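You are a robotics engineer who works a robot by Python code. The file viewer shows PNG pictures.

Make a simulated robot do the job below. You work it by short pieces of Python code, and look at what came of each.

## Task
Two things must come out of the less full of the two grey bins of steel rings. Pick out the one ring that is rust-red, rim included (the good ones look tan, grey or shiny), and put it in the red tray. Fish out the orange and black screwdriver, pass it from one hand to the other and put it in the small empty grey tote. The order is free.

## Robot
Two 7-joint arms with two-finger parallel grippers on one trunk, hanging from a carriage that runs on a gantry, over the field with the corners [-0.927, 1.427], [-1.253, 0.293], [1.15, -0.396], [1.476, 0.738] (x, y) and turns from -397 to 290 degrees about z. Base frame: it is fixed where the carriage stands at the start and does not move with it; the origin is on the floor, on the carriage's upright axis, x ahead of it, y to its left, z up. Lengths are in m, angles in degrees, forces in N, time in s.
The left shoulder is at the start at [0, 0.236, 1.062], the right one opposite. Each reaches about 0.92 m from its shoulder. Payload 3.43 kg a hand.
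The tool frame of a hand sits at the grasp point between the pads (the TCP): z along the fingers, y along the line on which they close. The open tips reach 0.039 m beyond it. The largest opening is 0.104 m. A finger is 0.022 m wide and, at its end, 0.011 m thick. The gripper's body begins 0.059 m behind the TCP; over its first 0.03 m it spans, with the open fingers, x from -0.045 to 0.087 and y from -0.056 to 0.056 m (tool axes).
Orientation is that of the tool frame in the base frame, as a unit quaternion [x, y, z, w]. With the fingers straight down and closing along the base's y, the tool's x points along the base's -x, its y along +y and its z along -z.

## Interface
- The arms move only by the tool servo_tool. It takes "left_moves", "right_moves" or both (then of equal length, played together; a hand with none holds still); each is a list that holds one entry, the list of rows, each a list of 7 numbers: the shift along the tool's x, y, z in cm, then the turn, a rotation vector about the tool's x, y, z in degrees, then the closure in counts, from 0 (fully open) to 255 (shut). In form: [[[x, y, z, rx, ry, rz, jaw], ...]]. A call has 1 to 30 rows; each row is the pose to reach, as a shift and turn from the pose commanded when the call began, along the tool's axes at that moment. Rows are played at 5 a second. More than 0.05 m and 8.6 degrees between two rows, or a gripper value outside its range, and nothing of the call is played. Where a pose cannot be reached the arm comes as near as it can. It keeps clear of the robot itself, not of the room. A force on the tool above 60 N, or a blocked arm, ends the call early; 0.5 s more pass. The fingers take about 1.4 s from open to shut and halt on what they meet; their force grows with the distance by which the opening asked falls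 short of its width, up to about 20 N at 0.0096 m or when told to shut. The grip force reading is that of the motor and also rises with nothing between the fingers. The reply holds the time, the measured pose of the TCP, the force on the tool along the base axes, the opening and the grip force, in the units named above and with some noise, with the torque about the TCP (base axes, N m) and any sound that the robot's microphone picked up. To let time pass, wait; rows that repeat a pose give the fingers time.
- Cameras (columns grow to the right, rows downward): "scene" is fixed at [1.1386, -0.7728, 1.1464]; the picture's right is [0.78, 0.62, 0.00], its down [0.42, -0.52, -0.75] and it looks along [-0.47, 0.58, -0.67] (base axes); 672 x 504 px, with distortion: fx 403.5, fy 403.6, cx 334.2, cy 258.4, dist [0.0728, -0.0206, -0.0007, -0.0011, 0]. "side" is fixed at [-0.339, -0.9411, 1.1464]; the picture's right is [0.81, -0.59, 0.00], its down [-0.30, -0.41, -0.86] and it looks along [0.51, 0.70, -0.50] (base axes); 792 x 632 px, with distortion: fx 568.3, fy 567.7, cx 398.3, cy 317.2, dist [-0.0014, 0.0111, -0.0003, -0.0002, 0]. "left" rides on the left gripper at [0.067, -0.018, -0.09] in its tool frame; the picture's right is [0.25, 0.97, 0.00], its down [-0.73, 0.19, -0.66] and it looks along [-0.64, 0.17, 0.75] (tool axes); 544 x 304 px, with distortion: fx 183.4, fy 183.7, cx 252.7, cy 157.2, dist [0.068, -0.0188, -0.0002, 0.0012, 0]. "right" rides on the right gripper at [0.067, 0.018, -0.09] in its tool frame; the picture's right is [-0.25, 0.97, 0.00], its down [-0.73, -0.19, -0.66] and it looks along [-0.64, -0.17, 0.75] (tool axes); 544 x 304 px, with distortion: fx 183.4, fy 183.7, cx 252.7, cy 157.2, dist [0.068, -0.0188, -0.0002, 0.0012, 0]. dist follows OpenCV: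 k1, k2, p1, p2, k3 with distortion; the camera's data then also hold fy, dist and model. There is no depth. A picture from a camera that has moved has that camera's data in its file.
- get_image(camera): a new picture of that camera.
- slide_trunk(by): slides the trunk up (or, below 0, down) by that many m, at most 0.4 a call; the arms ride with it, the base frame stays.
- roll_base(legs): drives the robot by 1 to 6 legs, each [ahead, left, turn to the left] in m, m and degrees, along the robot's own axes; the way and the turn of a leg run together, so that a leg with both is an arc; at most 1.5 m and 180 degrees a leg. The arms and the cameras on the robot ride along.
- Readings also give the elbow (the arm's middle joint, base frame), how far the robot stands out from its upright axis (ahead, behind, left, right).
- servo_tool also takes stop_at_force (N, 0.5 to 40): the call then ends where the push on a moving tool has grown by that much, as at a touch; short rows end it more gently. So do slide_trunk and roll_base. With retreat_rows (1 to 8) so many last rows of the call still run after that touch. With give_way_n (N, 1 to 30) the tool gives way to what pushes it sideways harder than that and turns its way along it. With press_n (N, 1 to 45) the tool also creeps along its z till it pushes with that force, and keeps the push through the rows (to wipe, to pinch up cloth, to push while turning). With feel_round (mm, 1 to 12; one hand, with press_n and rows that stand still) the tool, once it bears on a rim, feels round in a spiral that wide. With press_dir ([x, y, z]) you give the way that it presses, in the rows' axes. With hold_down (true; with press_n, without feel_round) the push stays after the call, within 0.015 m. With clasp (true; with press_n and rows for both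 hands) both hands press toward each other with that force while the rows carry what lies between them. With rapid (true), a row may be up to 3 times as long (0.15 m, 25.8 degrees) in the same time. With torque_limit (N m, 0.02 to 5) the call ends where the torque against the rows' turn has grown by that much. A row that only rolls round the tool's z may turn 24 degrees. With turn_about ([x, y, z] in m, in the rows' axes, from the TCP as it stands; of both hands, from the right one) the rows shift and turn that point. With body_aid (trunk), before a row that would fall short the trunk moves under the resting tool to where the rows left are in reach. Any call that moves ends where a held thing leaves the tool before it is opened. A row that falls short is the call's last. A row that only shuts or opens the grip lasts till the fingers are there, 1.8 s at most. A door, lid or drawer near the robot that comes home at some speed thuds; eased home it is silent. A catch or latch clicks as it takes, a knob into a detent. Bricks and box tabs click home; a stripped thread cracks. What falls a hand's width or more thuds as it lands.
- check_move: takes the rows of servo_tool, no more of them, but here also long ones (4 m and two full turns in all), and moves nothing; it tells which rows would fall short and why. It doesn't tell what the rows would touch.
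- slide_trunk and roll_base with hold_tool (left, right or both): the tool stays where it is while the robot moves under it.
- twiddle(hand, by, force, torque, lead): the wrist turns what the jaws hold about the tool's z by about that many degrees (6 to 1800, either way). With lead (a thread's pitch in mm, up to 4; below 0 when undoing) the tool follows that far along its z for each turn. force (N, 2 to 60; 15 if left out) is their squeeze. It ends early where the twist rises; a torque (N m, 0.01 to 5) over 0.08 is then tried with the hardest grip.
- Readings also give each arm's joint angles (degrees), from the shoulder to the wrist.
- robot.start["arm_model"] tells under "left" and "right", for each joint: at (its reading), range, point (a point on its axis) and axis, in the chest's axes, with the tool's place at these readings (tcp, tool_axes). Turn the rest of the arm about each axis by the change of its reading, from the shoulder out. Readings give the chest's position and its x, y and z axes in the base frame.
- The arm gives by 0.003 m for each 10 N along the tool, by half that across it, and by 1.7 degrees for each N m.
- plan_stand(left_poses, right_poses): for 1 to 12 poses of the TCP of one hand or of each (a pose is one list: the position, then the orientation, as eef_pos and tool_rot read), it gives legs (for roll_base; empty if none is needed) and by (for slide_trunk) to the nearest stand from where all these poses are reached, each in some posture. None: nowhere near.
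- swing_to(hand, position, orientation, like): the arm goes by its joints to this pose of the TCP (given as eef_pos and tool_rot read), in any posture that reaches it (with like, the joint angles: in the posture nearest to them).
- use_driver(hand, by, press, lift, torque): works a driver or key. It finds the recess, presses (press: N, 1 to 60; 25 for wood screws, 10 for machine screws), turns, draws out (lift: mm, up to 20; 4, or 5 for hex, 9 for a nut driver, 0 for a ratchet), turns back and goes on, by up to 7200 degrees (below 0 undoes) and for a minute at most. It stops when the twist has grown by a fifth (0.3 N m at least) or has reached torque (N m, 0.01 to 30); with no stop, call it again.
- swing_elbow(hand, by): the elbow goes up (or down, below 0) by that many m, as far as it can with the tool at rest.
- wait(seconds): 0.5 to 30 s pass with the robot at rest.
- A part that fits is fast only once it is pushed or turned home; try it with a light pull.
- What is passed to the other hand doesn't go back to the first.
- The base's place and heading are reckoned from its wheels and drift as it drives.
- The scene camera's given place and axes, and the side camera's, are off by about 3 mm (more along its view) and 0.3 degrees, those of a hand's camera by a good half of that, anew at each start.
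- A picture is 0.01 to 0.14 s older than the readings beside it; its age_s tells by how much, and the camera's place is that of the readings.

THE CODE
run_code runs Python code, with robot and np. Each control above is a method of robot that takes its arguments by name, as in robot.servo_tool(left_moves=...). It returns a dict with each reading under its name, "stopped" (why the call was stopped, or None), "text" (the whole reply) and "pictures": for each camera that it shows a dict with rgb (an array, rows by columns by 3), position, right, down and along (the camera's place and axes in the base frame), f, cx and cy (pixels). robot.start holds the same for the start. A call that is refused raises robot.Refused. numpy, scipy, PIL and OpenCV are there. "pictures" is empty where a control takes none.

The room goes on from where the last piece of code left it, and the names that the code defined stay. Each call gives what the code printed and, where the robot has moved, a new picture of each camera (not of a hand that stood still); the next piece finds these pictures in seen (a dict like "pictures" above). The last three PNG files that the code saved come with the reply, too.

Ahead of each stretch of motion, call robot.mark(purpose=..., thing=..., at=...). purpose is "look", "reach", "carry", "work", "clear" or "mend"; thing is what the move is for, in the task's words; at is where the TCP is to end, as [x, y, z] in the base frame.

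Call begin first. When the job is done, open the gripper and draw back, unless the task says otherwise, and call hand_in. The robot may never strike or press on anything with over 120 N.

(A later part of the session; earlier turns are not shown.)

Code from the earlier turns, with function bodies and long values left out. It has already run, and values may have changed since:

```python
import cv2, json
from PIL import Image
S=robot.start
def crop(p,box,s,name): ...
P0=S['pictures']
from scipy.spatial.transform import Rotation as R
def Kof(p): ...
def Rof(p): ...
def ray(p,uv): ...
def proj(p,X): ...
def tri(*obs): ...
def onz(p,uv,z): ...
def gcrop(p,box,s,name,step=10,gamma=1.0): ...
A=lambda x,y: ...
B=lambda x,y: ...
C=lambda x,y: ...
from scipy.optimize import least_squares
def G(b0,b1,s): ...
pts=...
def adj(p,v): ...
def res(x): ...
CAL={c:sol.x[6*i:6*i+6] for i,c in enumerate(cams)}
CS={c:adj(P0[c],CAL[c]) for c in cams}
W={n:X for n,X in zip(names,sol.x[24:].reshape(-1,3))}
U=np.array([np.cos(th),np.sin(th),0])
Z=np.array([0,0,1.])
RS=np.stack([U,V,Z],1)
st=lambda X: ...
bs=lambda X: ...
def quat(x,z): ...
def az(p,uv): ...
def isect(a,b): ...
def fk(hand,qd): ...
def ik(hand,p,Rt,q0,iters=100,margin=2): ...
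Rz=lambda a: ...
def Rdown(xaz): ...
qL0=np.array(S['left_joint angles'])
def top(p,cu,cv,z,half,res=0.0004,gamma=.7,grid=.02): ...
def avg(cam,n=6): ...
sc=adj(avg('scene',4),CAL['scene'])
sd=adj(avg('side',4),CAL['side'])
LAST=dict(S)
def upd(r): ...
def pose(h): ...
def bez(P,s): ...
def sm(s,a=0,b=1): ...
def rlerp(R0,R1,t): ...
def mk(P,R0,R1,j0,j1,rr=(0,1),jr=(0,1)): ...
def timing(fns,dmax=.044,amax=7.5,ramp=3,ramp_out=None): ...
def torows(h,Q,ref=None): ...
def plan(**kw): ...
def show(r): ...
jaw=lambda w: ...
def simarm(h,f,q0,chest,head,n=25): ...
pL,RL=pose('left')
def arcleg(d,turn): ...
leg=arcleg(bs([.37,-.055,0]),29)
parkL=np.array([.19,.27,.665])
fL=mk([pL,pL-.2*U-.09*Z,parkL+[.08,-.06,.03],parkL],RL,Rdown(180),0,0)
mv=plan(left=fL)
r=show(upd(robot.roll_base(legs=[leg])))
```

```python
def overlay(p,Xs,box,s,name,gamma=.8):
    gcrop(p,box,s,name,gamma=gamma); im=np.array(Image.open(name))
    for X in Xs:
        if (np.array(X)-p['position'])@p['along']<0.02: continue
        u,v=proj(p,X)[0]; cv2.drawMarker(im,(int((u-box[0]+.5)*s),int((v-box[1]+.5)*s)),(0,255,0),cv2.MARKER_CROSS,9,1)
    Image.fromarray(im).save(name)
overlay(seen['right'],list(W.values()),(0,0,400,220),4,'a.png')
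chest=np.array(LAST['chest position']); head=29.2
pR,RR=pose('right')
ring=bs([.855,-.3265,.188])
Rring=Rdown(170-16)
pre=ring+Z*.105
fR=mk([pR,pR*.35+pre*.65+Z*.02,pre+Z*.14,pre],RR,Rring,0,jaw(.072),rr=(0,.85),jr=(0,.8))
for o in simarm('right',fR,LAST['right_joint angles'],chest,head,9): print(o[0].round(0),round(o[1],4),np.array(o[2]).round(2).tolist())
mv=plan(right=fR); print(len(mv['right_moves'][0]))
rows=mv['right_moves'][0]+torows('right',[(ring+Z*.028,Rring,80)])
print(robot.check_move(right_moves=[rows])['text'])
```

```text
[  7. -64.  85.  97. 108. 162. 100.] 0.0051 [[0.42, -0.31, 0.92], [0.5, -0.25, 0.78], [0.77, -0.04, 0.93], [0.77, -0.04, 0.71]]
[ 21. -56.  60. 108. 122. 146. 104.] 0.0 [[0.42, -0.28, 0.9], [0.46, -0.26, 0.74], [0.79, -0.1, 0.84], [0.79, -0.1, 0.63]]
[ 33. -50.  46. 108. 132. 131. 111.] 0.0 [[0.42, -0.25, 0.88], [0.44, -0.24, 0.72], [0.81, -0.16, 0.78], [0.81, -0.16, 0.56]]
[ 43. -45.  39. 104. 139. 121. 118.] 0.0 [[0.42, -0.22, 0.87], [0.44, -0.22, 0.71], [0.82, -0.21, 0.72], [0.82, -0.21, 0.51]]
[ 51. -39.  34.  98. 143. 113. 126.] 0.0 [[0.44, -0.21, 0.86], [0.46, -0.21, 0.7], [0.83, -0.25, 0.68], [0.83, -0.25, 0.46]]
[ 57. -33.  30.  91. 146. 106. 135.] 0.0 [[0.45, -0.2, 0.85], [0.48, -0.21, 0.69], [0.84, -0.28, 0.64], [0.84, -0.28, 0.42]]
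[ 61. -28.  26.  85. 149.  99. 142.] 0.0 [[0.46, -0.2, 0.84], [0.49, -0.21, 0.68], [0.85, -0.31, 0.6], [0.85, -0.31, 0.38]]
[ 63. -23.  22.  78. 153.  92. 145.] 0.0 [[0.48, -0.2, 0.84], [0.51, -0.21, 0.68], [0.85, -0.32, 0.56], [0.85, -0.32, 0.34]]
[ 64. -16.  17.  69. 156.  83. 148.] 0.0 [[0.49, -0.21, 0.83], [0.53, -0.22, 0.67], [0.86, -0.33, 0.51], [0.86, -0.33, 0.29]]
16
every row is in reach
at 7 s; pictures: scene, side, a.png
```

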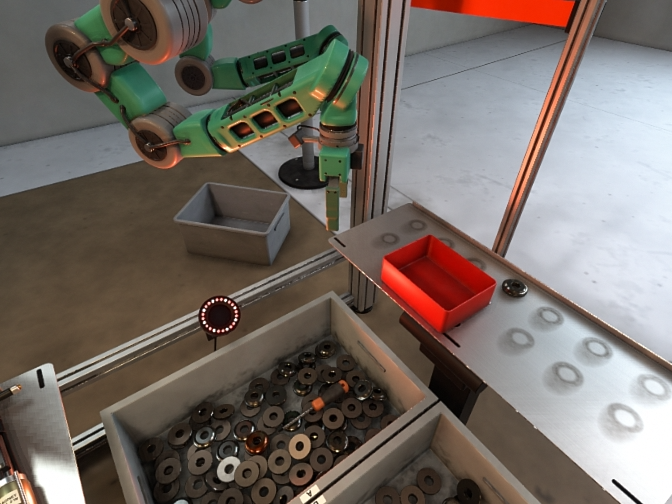

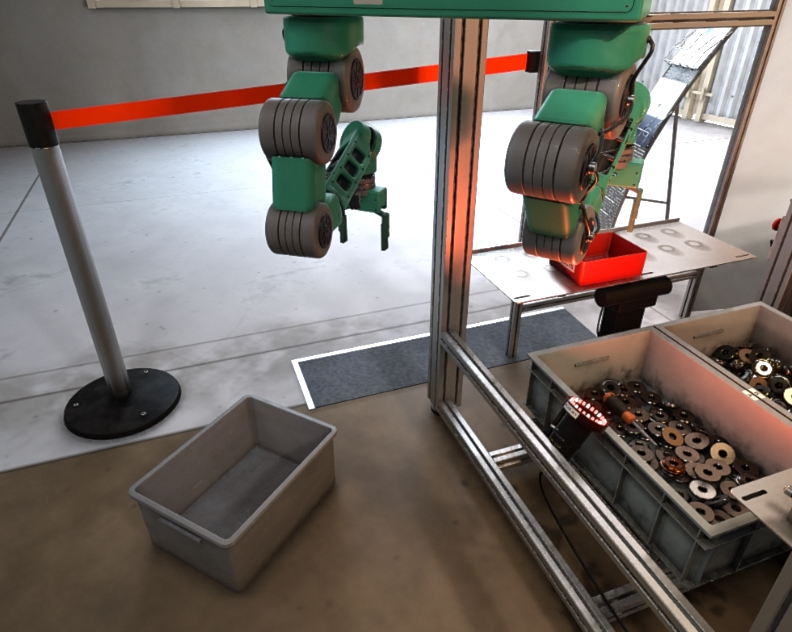

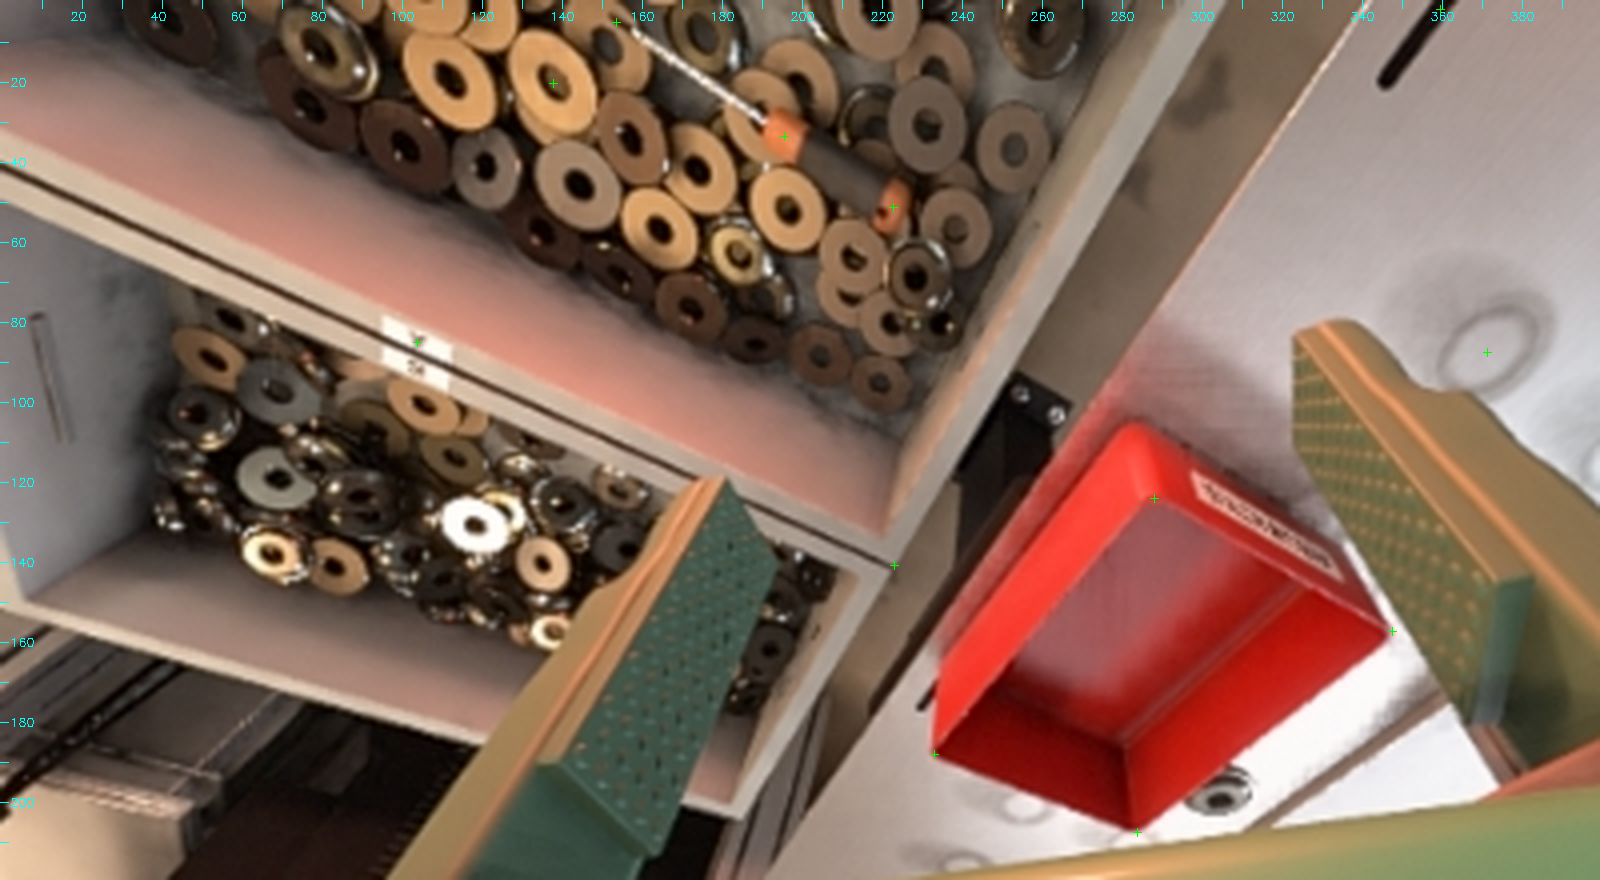

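```python
pic_stand=seen['right']
robot.mark(purpose="reach",thing="rust-red ring",at=[float(x) for x in ring+Z*.03])
r=show(upd(robot.servo_tool(**mv)))
pic_pre=avg('right',3)
overlay(pic_pre,list(W.values()),(130,0,400,200),5,'a.png',gamma=.7)
Image.fromarray(top(pic_pre,.855,-.3265,.188,.11,res=.00025)).save('b.png')
```

```text
time: 11.3
left_eef_pos: [0.3731, 0.1751, 0.6124]
left_tool_rot: [-0.251, 0.968, -0.001, 0.0]
left_contact_force: [-0.2, 0.2, 0.0]
left_ft_torque: [0.0, 0.06, 0.05]
left_grip_width: 0.1041
left_gripper_force: 0.0
left_joint angles: [10.4, -66.5, 42.4, 129.8, 130.3, 134.0, 119.9]
left_elbow: [0.0877, -0.0632, 0.7621]
right_eef_pos: [0.7313, -0.5509, 0.2926]
right_tool_rot: [0.224, 0.975, 0.0, -0.002]
right_contact_force: [0.1, -0.1, 0.4]
right_ft_torque: [-0.03, -0.04, 0.03]
right_grip_width: 0.072
right_gripper_force: 0.0
right_joint angles: [63.8, -16.2, 17.0, 69.2, 155.9, 83.3, 147.3]
right_elbow: [0.4507, -0.3557, 0.6694]
right joints allow a turn about the tool's z of: [20.0, -320.0]
trunk travel left (down, up): [-0.002, 0.638]
robot x, y, heading: [0.3387, -0.1555, 29.4]
stands out: [0.283, 0.246, 0.337, 0.589]
chest position: [0.3408, -0.154, 0.9885]
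chest axes: [[0.8731, 0.4875, 0.0], [-0.4875, 0.8731, 0.0], [0.0, 0.0, 1.0]]
at 11 s; pictures: scene, right, side, a.png, b.png
```

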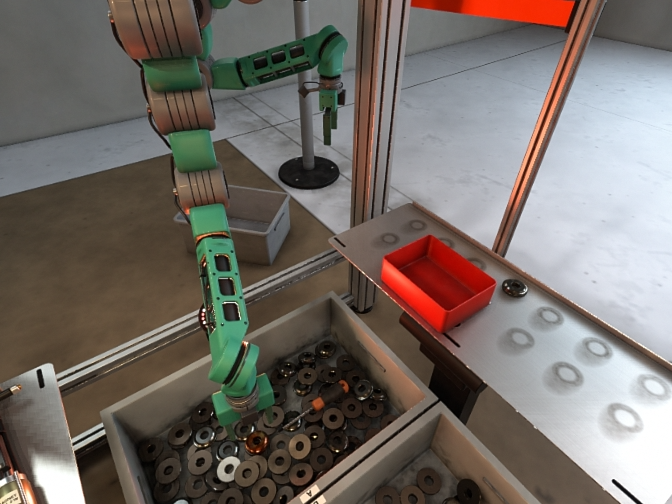

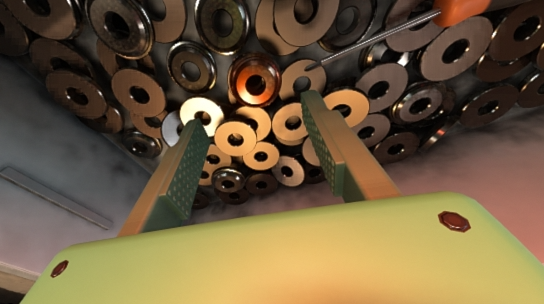

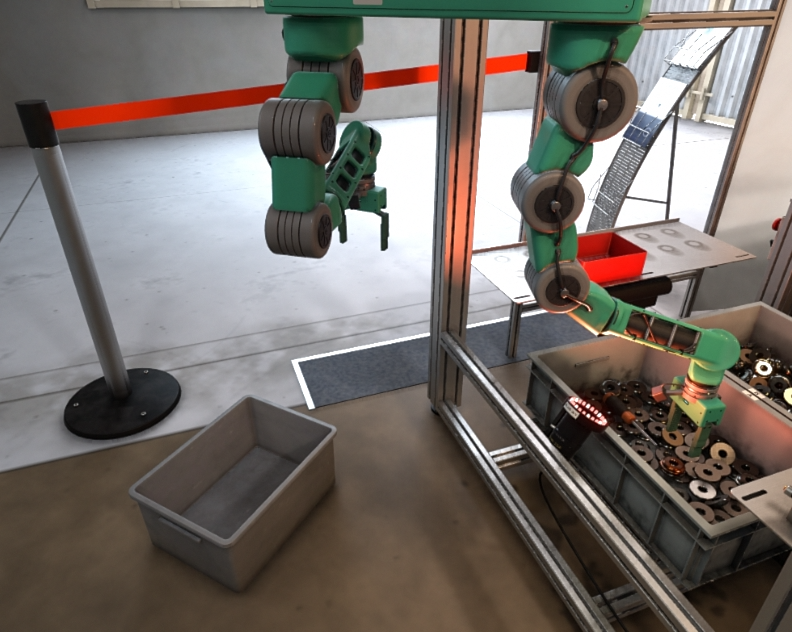

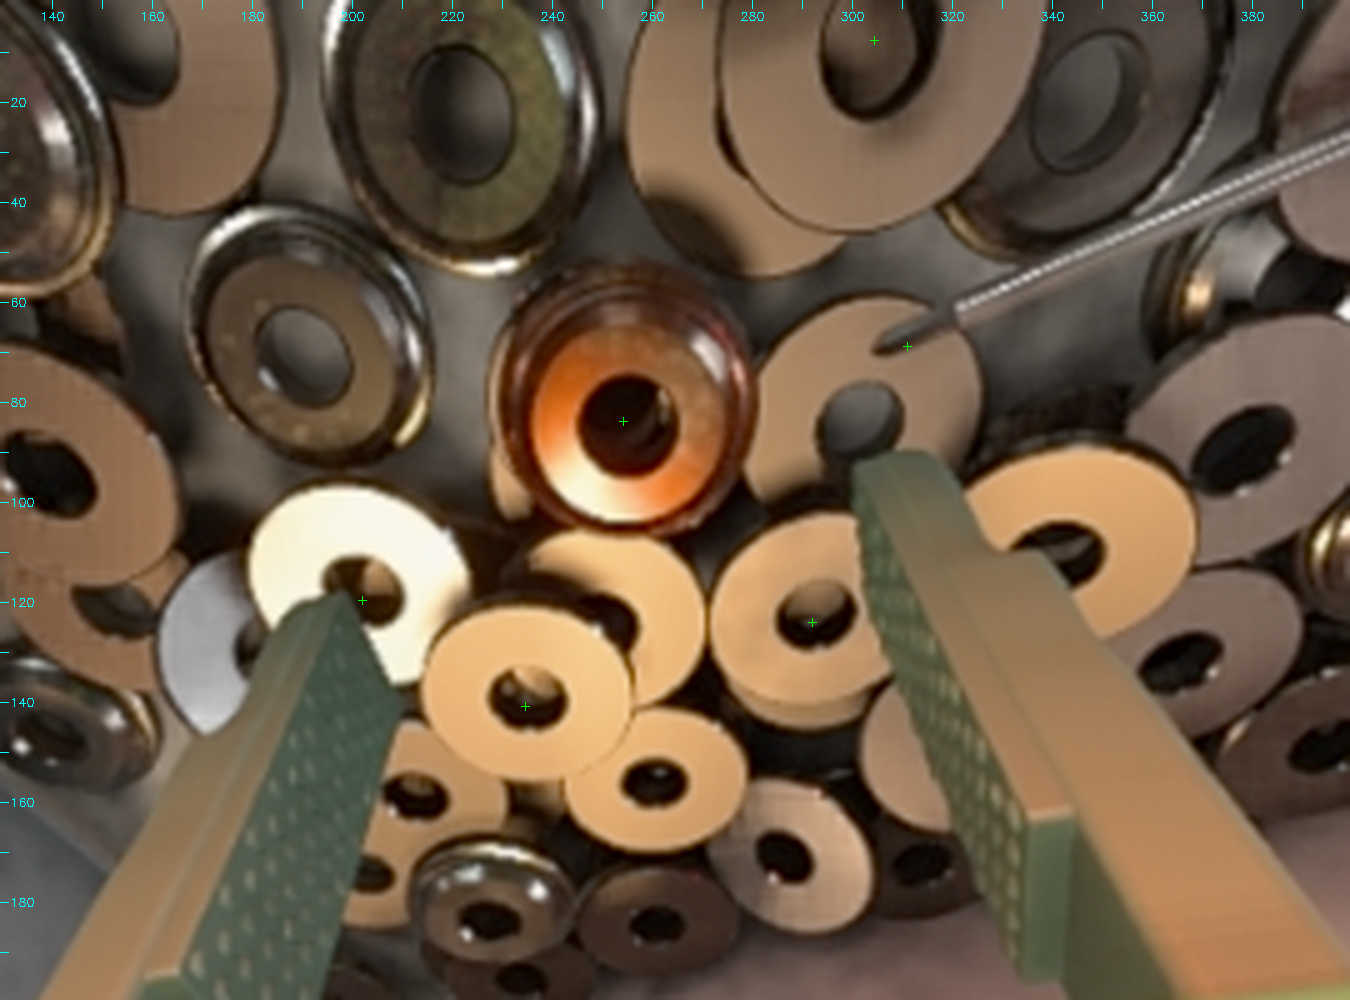

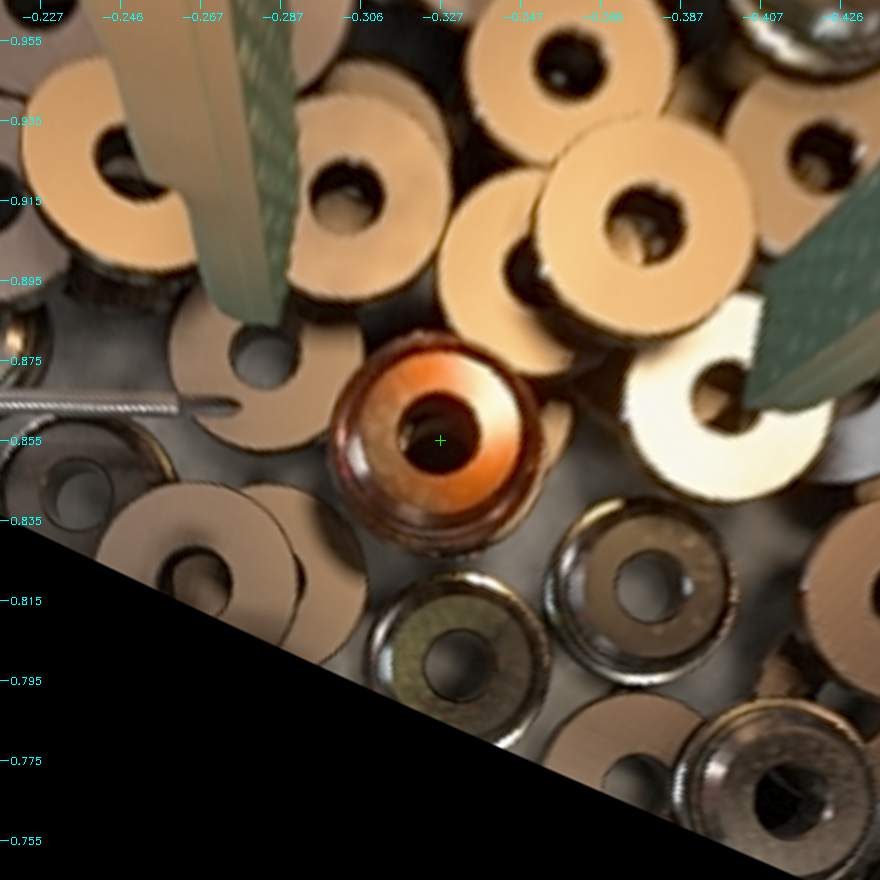

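```python
H=G(130,0,5)
print('first layer',st(tri((sc,A(603,522)),(pic_pre,H(860,422)))[0]), 'dome',st(tri((sc,A(492,479)),(pic_pre,H(462,115)))[0]))
for n,uv in dict(r1=H(817,613),r2=H(528,698),white=H(362,592),ring=H(628,425)).items():
    X,e=tri((sc,pts[n]['scene']),(sd,pts[n]['side']),(pic_pre,uv)); print(n,st(X),e)
gcrop(pic_pre,(215,40,295,120),12,'a.png',gamma=.6)
gcrop(sc,(235,420,280,462),20,'b.png',step=5,gamma=.55)
gcrop(sd,(650,445,700,490),18,'c.png',step=5,gamma=.55)
```

```text
first layer [ 0.8828 -0.2811  0.1708] dome [ 0.7984 -0.3356  0.1667]
r1 [ 0.9188 -0.3039  0.1833] [0.0008, 0.0009, 0.0013]
r2 [ 0.9038 -0.375   0.1969] [0.0009, 0.0009, 0.0012]
white [ 0.8682 -0.4012  0.1838] [0.0006, 0.001, 0.0013]
ring [ 0.8535 -0.3257  0.1932] [0.0005, 0.0004, 0.0007]
at 11 s; pictures: a.png, b.png, c.png
```

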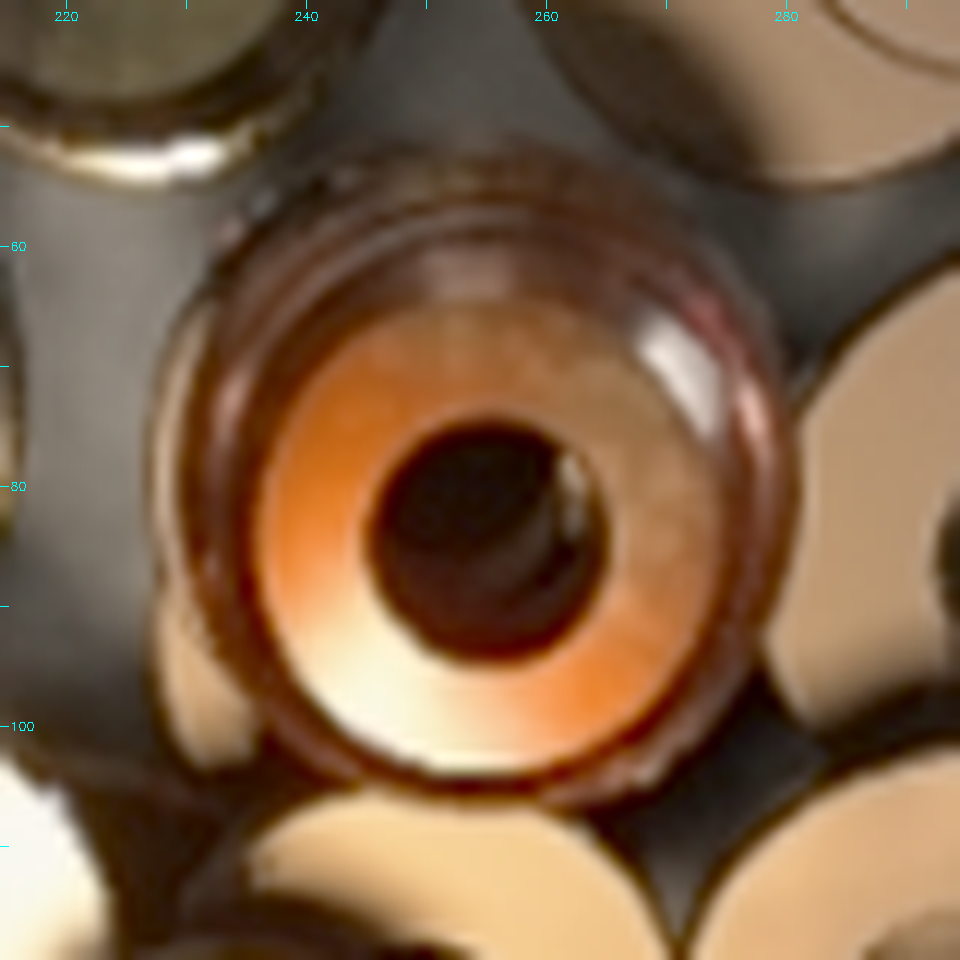

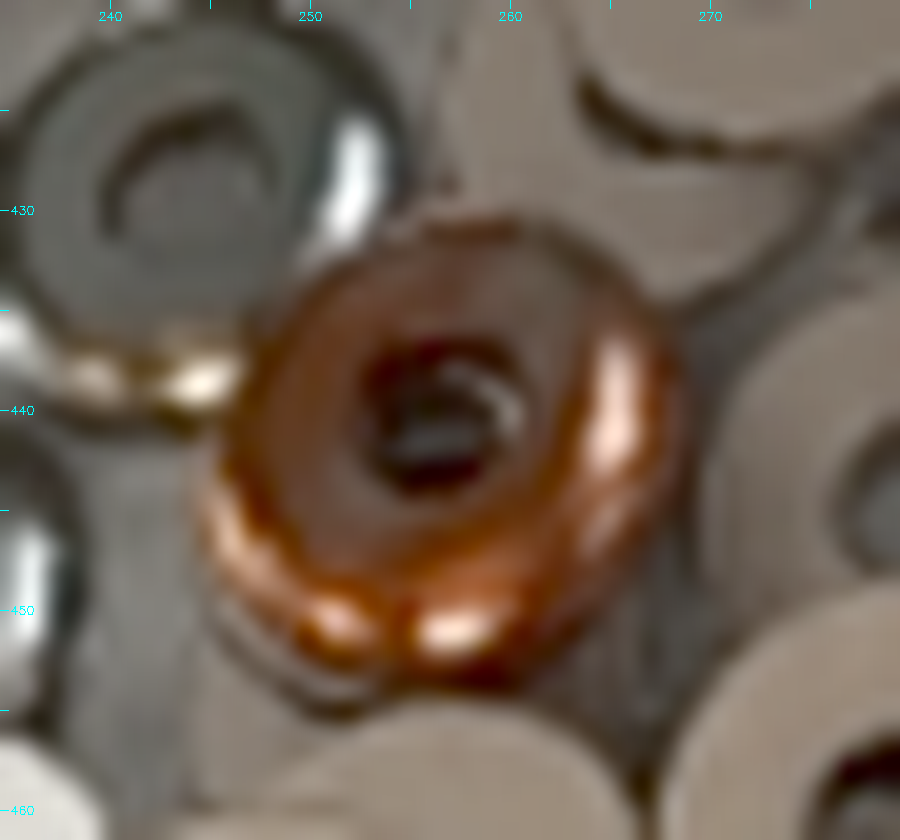

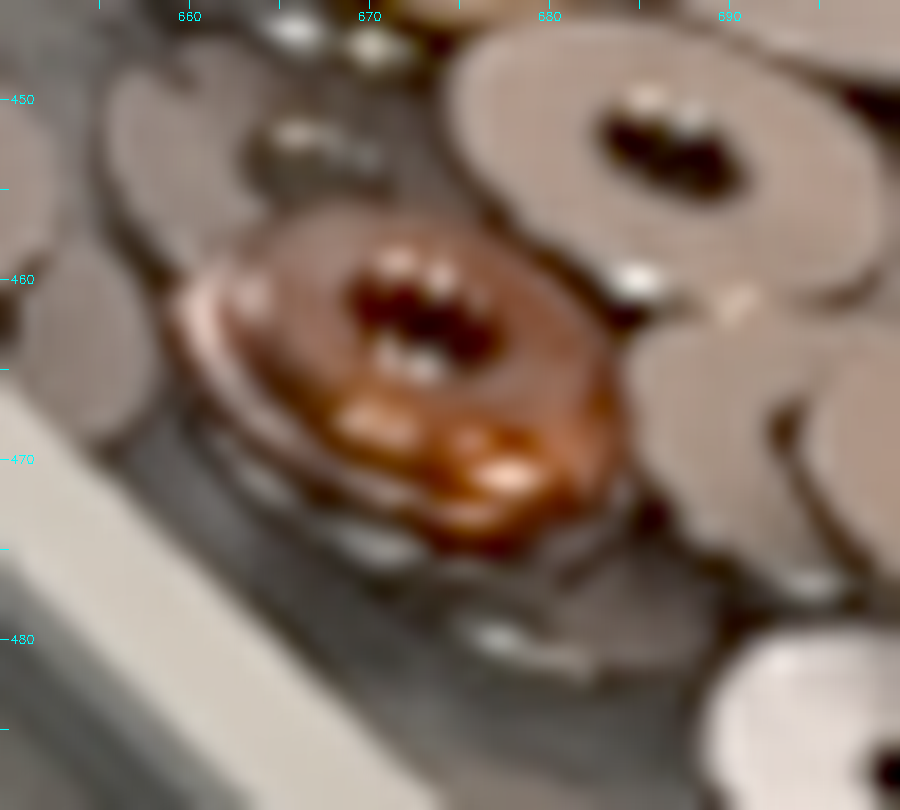

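```python
from scipy.spatial import ConvexHull
h12=G(215,40,12); d18=G(650,445,18); s20=G(235,420,20)
hole=[h12(*x) for x in [(488,417),(365,540),(610,540),(490,664),(402,452),(575,452),(402,628),(576,626)]]
face=[h12(*x) for x in [(490,297),(254,535),(725,530),(485,772),(322,368),(655,365),(322,700),(655,700)]]
silh=[h12(*x) for x in [(180,490),(802,460),(520,810),(215,660),(700,745),(745,290),(240,285),(330,785)]]
sils=[d18(*x) for x in [(172,300),(340,200),(520,255),(625,410),(490,555),(260,450),(590,495),(370,520)]]
silc=[s20(*x) for x in [(480,212),(680,400),(470,692),(200,490),(300,285),(620,600),(260,625),(620,260)]]
ang=np.linspace(0,2*np.pi,120,endpoint=False)
def circ(c,Rm,r,h): return (np.array(c)+np.stack([r*np.cos(ang),r*np.sin(ang),np.full_like(ang,h)],1)@Rm.T)@RS.T
def hd(P2,uv):
    e=ConvexHull(P2).equations; return (np.array(uv)@e[:,:2].T+e[:,2]).max(1)
def rres(x):
    c=x[:3];Rm=R.from_rotvec([x[3],x[4],0]).as_matrix();rh,rt,Ro,hl=x[5:9];T=.0125
    ch,ct=circ(c,Rm,rh,T),circ(c,Rm,rt,T); al=np.vstack([ct,circ(c,Rm,Ro,hl),circ(c,Rm,Ro,0)])
    o=x[9:13]
    return np.r_[hd(proj(pic_pre,ch),hole)/.3,hd(proj(pic_pre,ct),face)/.4,hd(proj(pic_pre,al),silh)/.6,hd(proj(sd,al)+o[:2],sils)/.4,hd(proj(sc,al)+o[2:],silc)/.4,
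      (proj(sd,ch).mean(0)+o[:2]-d18(425,315))/.3,(proj(sc,ch).mean(0)+o[2:]-s20(440,415))/.3,o/.4,(hl-.004)/.002]
s_=least_squares(rres,[.854,-.326,.182,0,0,.01,.019,.0265,.004,0,0,0,0],x_scale=[.001]*3+[.02]*2+[.001]*4+[.3]*4)
print(s_.x[:3],np.degrees(s_.x[3:5]),s_.x[5:9],s_.x[9:],np.sqrt((s_.fun**2).mean()))
print(np.sqrt(np.diag(np.linalg.inv(s_.jac.T@s_.jac)))[:9])
p,Rm=pose('right'); w=LAST['right_grip_width']
tips=[p+Rm@np.array([x,y*(w/2+t),.039]) for x in(-.011,.011) for y in(-1,1) for t in (0,.011)]
overlay(pic_pre,tips,(175,75,335,165),9,'a.png')
```

```text
[ 0.854  -0.3251  0.1834] [0.7087 0.1496] [0.0101 0.0193 0.0265 0.0069] [ 0.0972 -0.2708 -0.3488  0.4121] 0.8252773020812636
[0.0003 0.0002 0.0009 0.0187 0.0215 0.0001 0.0002 0.0002 0.0009]
at 11 s; pictures: a.png
```

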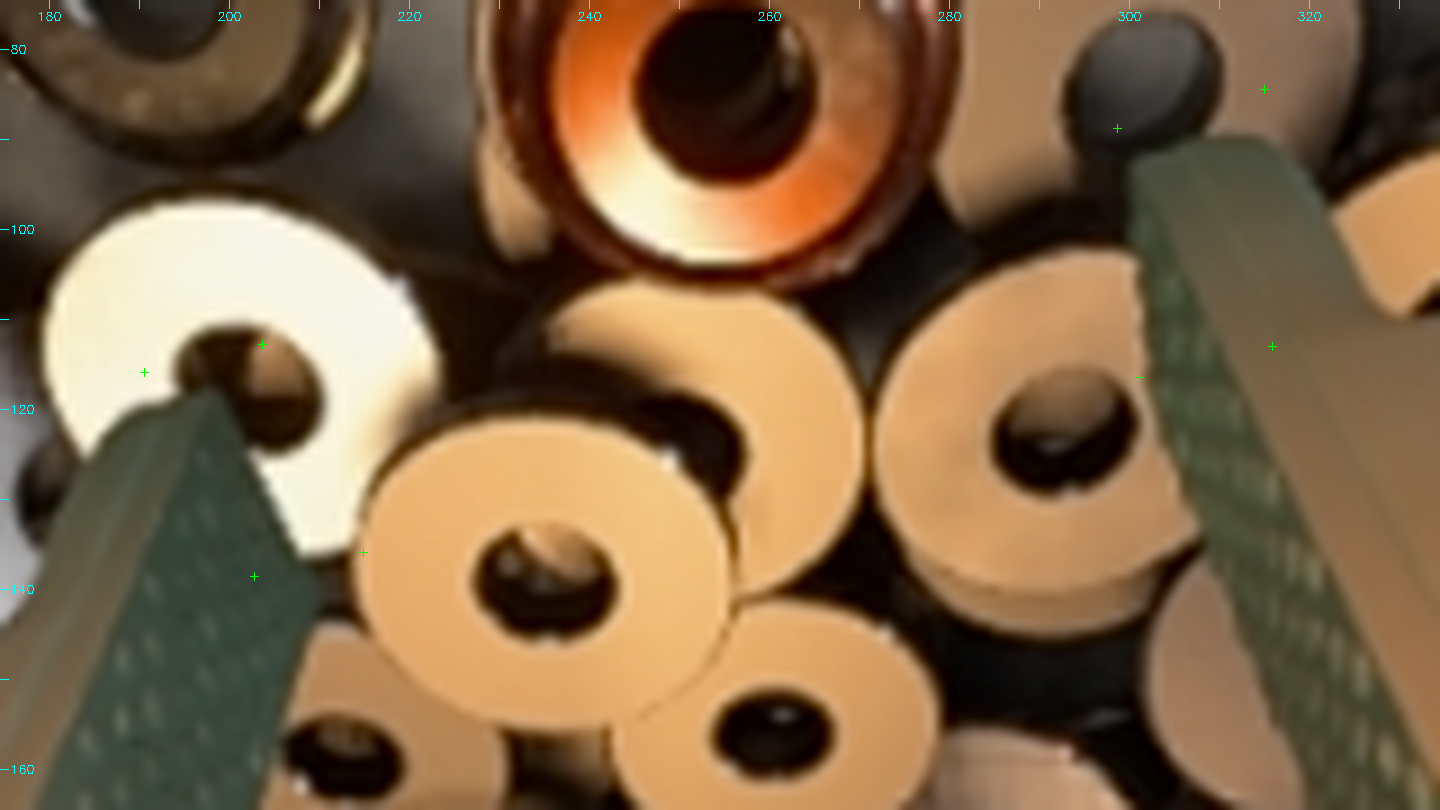

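```python
h9=G(175,75,9)
def tooltri(p,ps,obs):
    # obs: (x sign,y sign,uv); returns tool-frame point on the pad plane y=+-w/2
    P,Rm,w=ps; out=[]
    for ys,uv in obs:
        o,d=ray(p,uv); o=Rm.T@(o-P); d=Rm.T@d; t=(ys*w/2-o[1])/d[1]; out.append((o+t*d).round(4))
    return out
print(tooltri(pic_pre,(*pose('right'),.072),[(-1,h9(215,385)),(-1,h9(325,595)),(1,h9(1132,165)),(1,h9(1145,385))]))
ps0=(np.array(S['right_eef_pos']),R.from_quat(S['right_tool_rot']).as_matrix(),.104)
print(tooltri(P0['right'],ps0,[(-1,C(255,195)),(-1,C(320,295)),(1,C(965,15)),(1,C(965,155))]))
def fbox(P,Rm,w,zt=.039): return [P+Rm@np.array([x,y*(w/2+t),zt]) for x in(-.011,.011) for y in(-1,1) for t in (0,.011)]
overlay(CS['scene'],fbox(*ps0),(135,75,220,150),12,'a.png')
overlay(CS['side'],fbox(*ps0),(425,190,510,280),11,'b.png')
overlay(adj(seen['side'],CAL['side']),fbox(*pose('right'),.072),(655,385,735,470),11,'c.png',gamma=.6)
```

```text
[array([ 0.014 , -0.036 ,  0.0267]), array([-0.0072, -0.036 ,  0.0272]), array([0.0105, 0.036 , 0.0331]), array([-0.0102,  0.036 ,  0.0362])]
[array([ 0.0151, -0.052 ,  0.0319]), array([-0.0044, -0.052 ,  0.0335]), array([0.0099, 0.052 , 0.0432]), array([-0.0121,  0.052 ,  0.0435])]
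at 11 s; pictures: a.png, b.png, c.png
```

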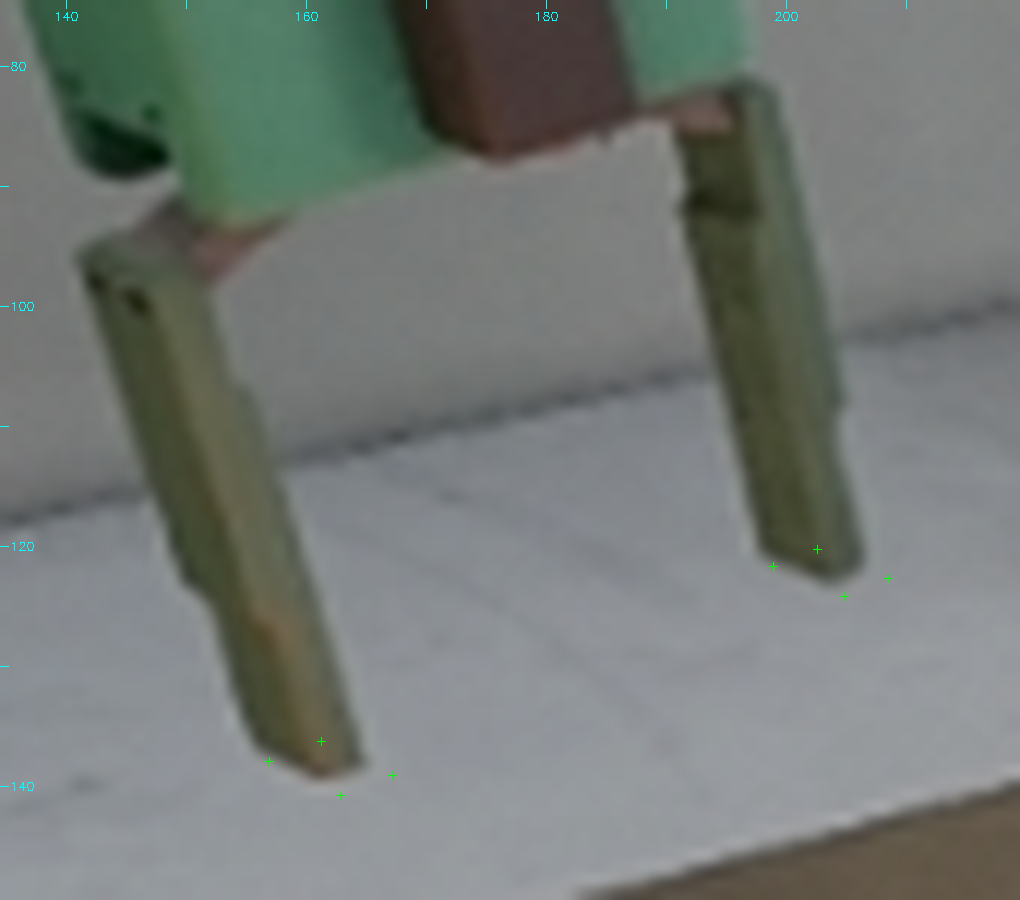

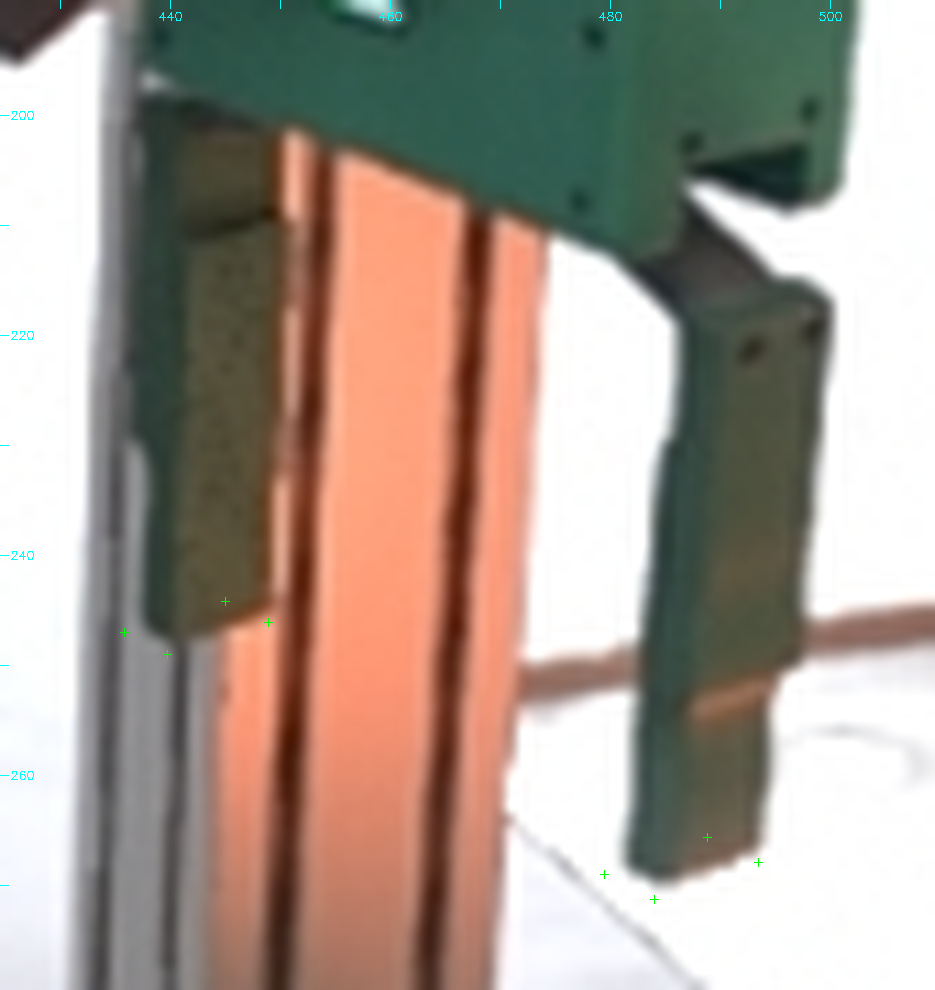

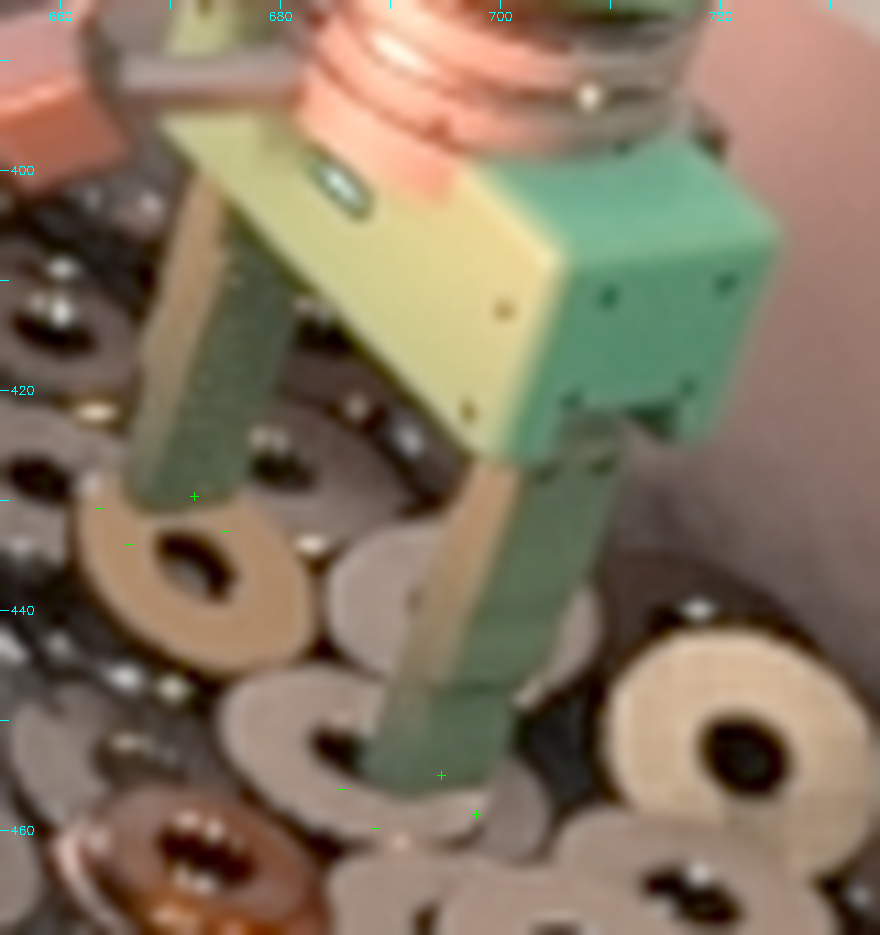

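```python
def two(p,b1,b2,s,name,gamma=.6):
    gcrop(p,b1,s,'t1.png',gamma=gamma); gcrop(p,b2,s,'t2.png',gamma=gamma)
    Image.fromarray(np.hstack([np.array(Image.open('t1.png')),np.array(Image.open('t2.png'))])).save(name)
two(pic_stand,(110,110,210,230),(310,70,410,190),8,'a.png')
two(pic_pre,(130,110,230,230),(280,85,380,205),8,'b.png')
import os; os.remove('t1.png'); os.remove('t2.png')
```

```text
at 11 s; pictures: a.png, b.png
```

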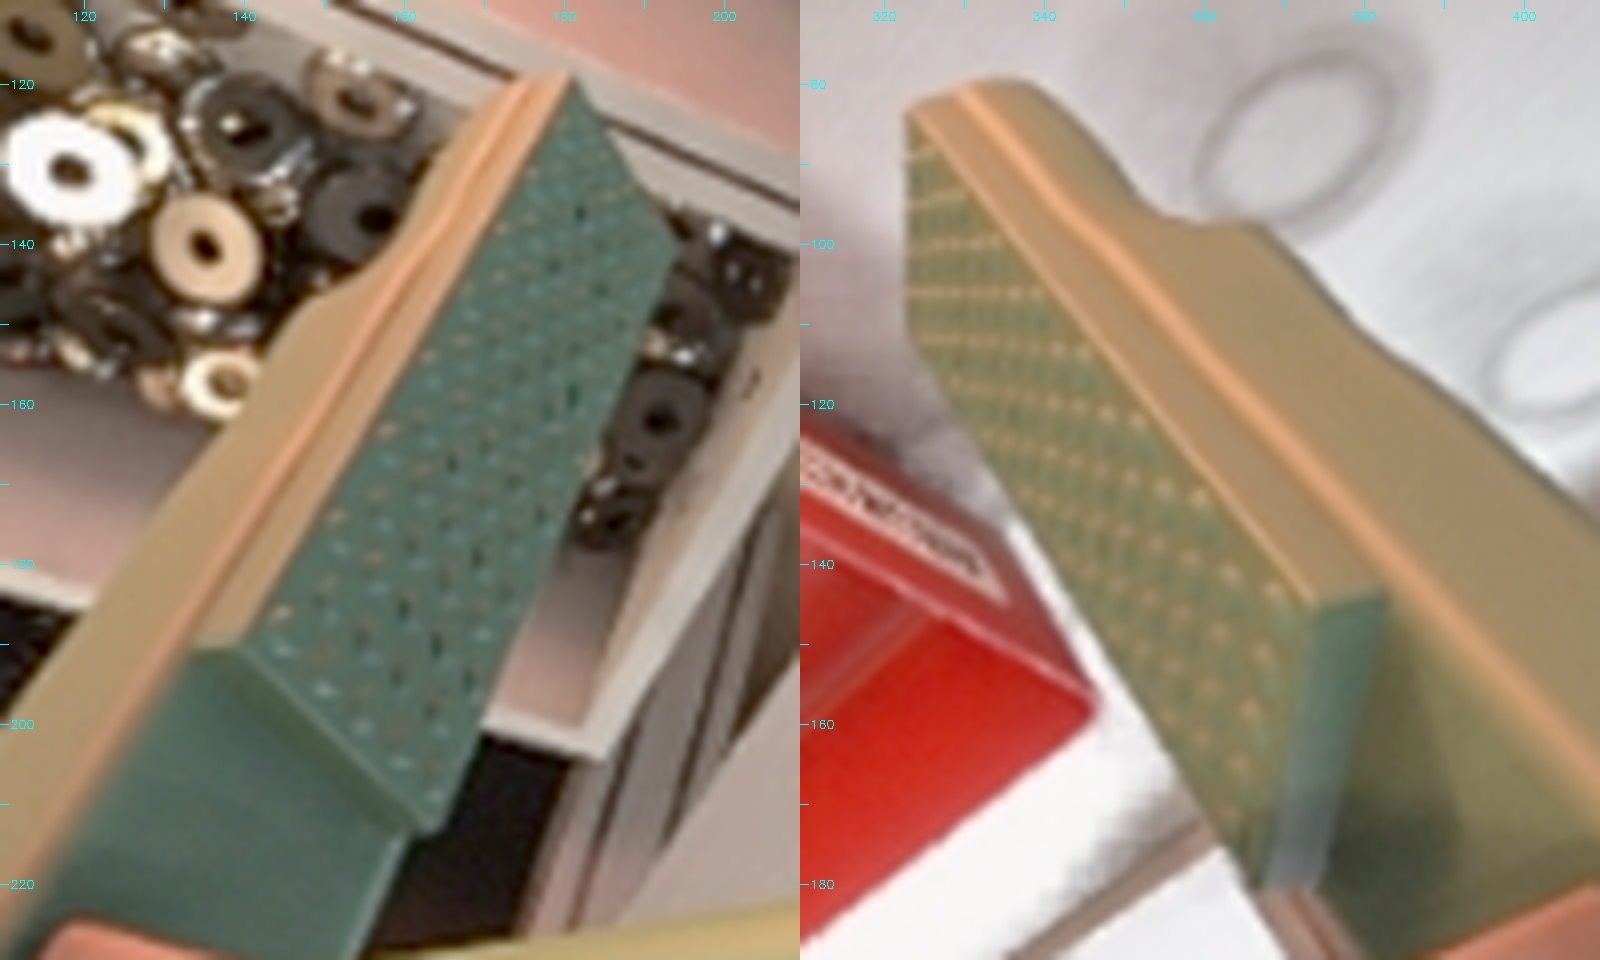

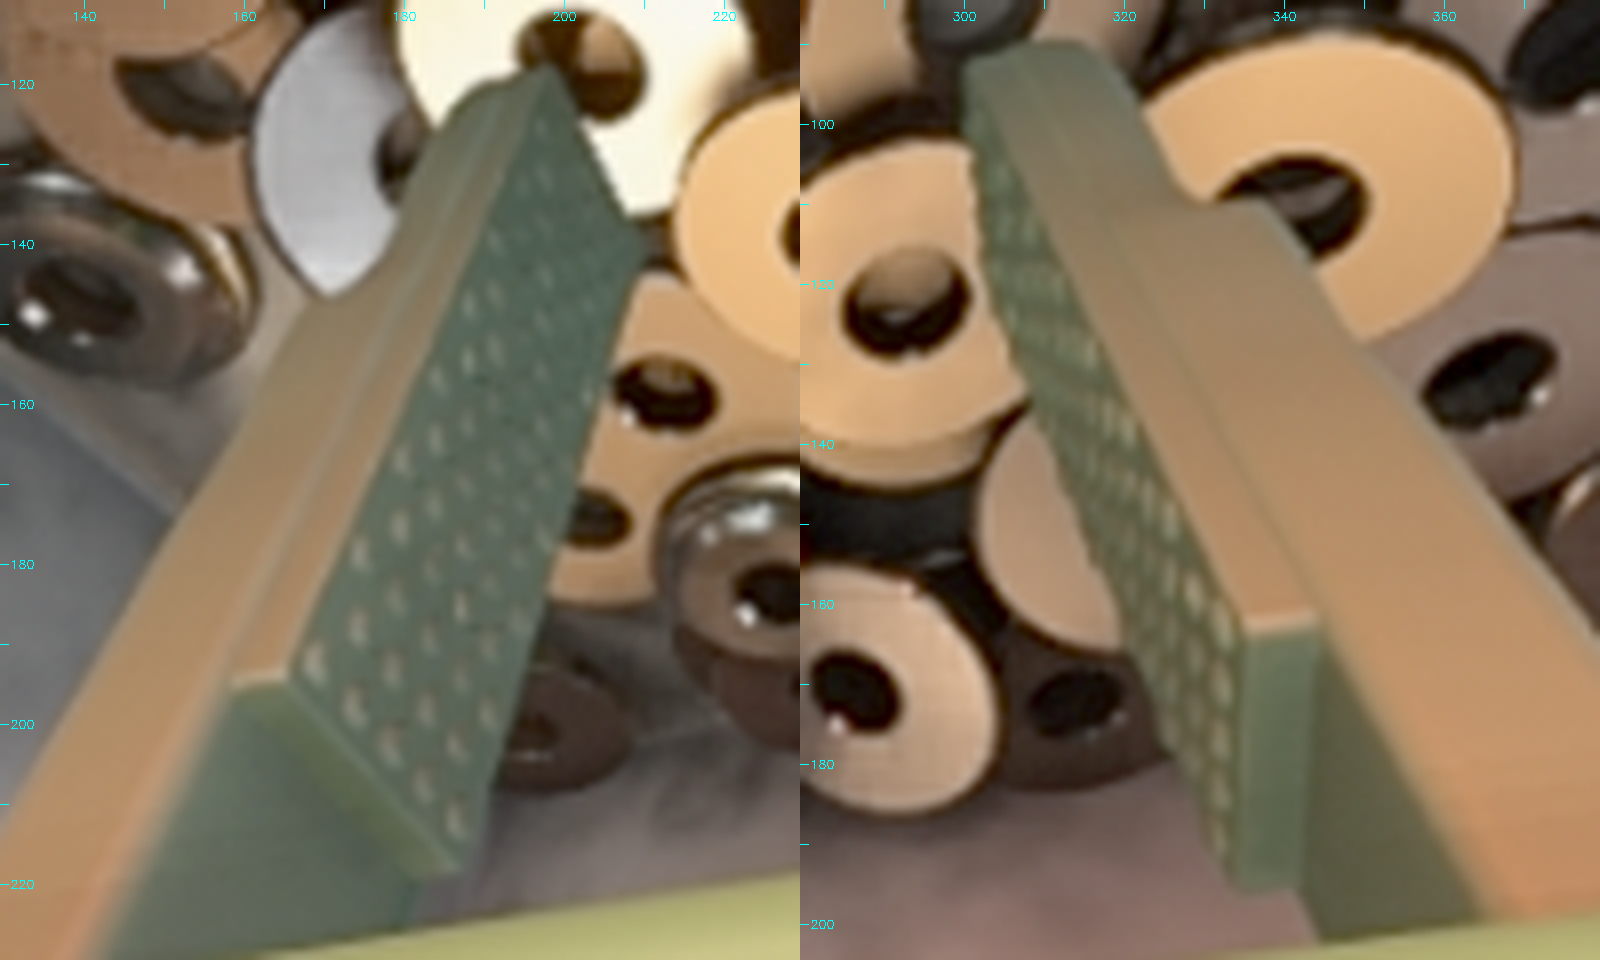

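```python
a1=G(110,110,8); a2=lambda x,y:G(310,70,8)(x-800,y); b1=G(130,110,8); b2=lambda x,y:G(280,85,8)(x-800,y)
# (w, ysign, xsign, tip?, uv)
ob=[(.104,-1,1,1,a1(572,73)),(.104,-1,-1,1,a1(677,243)),(.104,-1,1,0,a1(240,648)),(.104,-1,-1,0,a1(440,830)),
    (.104,1,1,1,a2(905,108)),(.104,1,-1,1,a2(908,335)),(.104,1,1,0,a2(1313,603)),(.104,1,-1,0,a2(1258,890)),
    (.072,-1,1,1,b1(552,62)),(.072,-1,-1,1,b1(648,240)),(.072,-1,1,0,b1(288,678)),(.072,-1,-1,0,b1(465,875)),
    (.072,1,1,1,b2(963,65)),(.072,1,-1,1,b2(980,280)),(.072,1,1,0,b2(1245,630)),(.072,1,-1,0,b2(1235,892))]
def toolcam(p,P,Rm):
    q=dict(p); q['position']=Rm.T@(np.array(p['position'])-P)
    for k in('right','down','along'): q[k]=Rm.T@np.array(p[k])
    return q
TC=toolcam(P0['right'],*ps0[:2]); print(TC['position'],TC['along'])
def fres(x):
    c=adj(TC,x[:6]); zt,k,L,hw,g=x[6:]
    r=[(proj(c,[xs*hw,ys*(w/2+g),zt-k*(.104-w)/2-(0 if tip else L)])[0]-uv)/.4 for w,ys,xs,tip,uv in ob]
    return np.r_[np.ravel(r),x[:3]/.002,x[3:6]/np.radians(.2),(zt-.039)/.0007,g/.0005]
f_=least_squares(fres,[0]*6+[.039,.45,.055,.011,0],x_scale=[.001]*7+[.1,.001,.001,.001])
print(f_.x[:3]*1000,np.degrees(f_.x[3:6]),f_.x[6:],np.sqrt((f_.fun**2).mean()))
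print(np.sqrt(np.diag(np.linalg.inv(f_.jac.T@f_.jac))))
print('from scene fit, in tool axes',ps0[1].T@CAL['right'][:3]*1000,np.degrees(ps0[1].T@CAL['right'][3:]))
```

```text
[ 0.0673  0.0163 -0.0897] [-0.6341 -0.1651  0.7554]
[-1.5798  1.7355  1.2505] [-0.0904 -0.1037 -0.1341] [0.0388 0.3617 0.0693 0.0105 0.0006] 0.8158585696394137
[0.0004 0.0003 0.0009 0.0014 0.0021 0.0017 0.0007 0.0087 0.0005 0.0001 0.0003]
from scene fit, in tool axes [-0.299  -0.0738 -1.4007] [ 0.0525 -0.2179  0.0015]
at 11 s; pictures: none, as the robot has not moved
```

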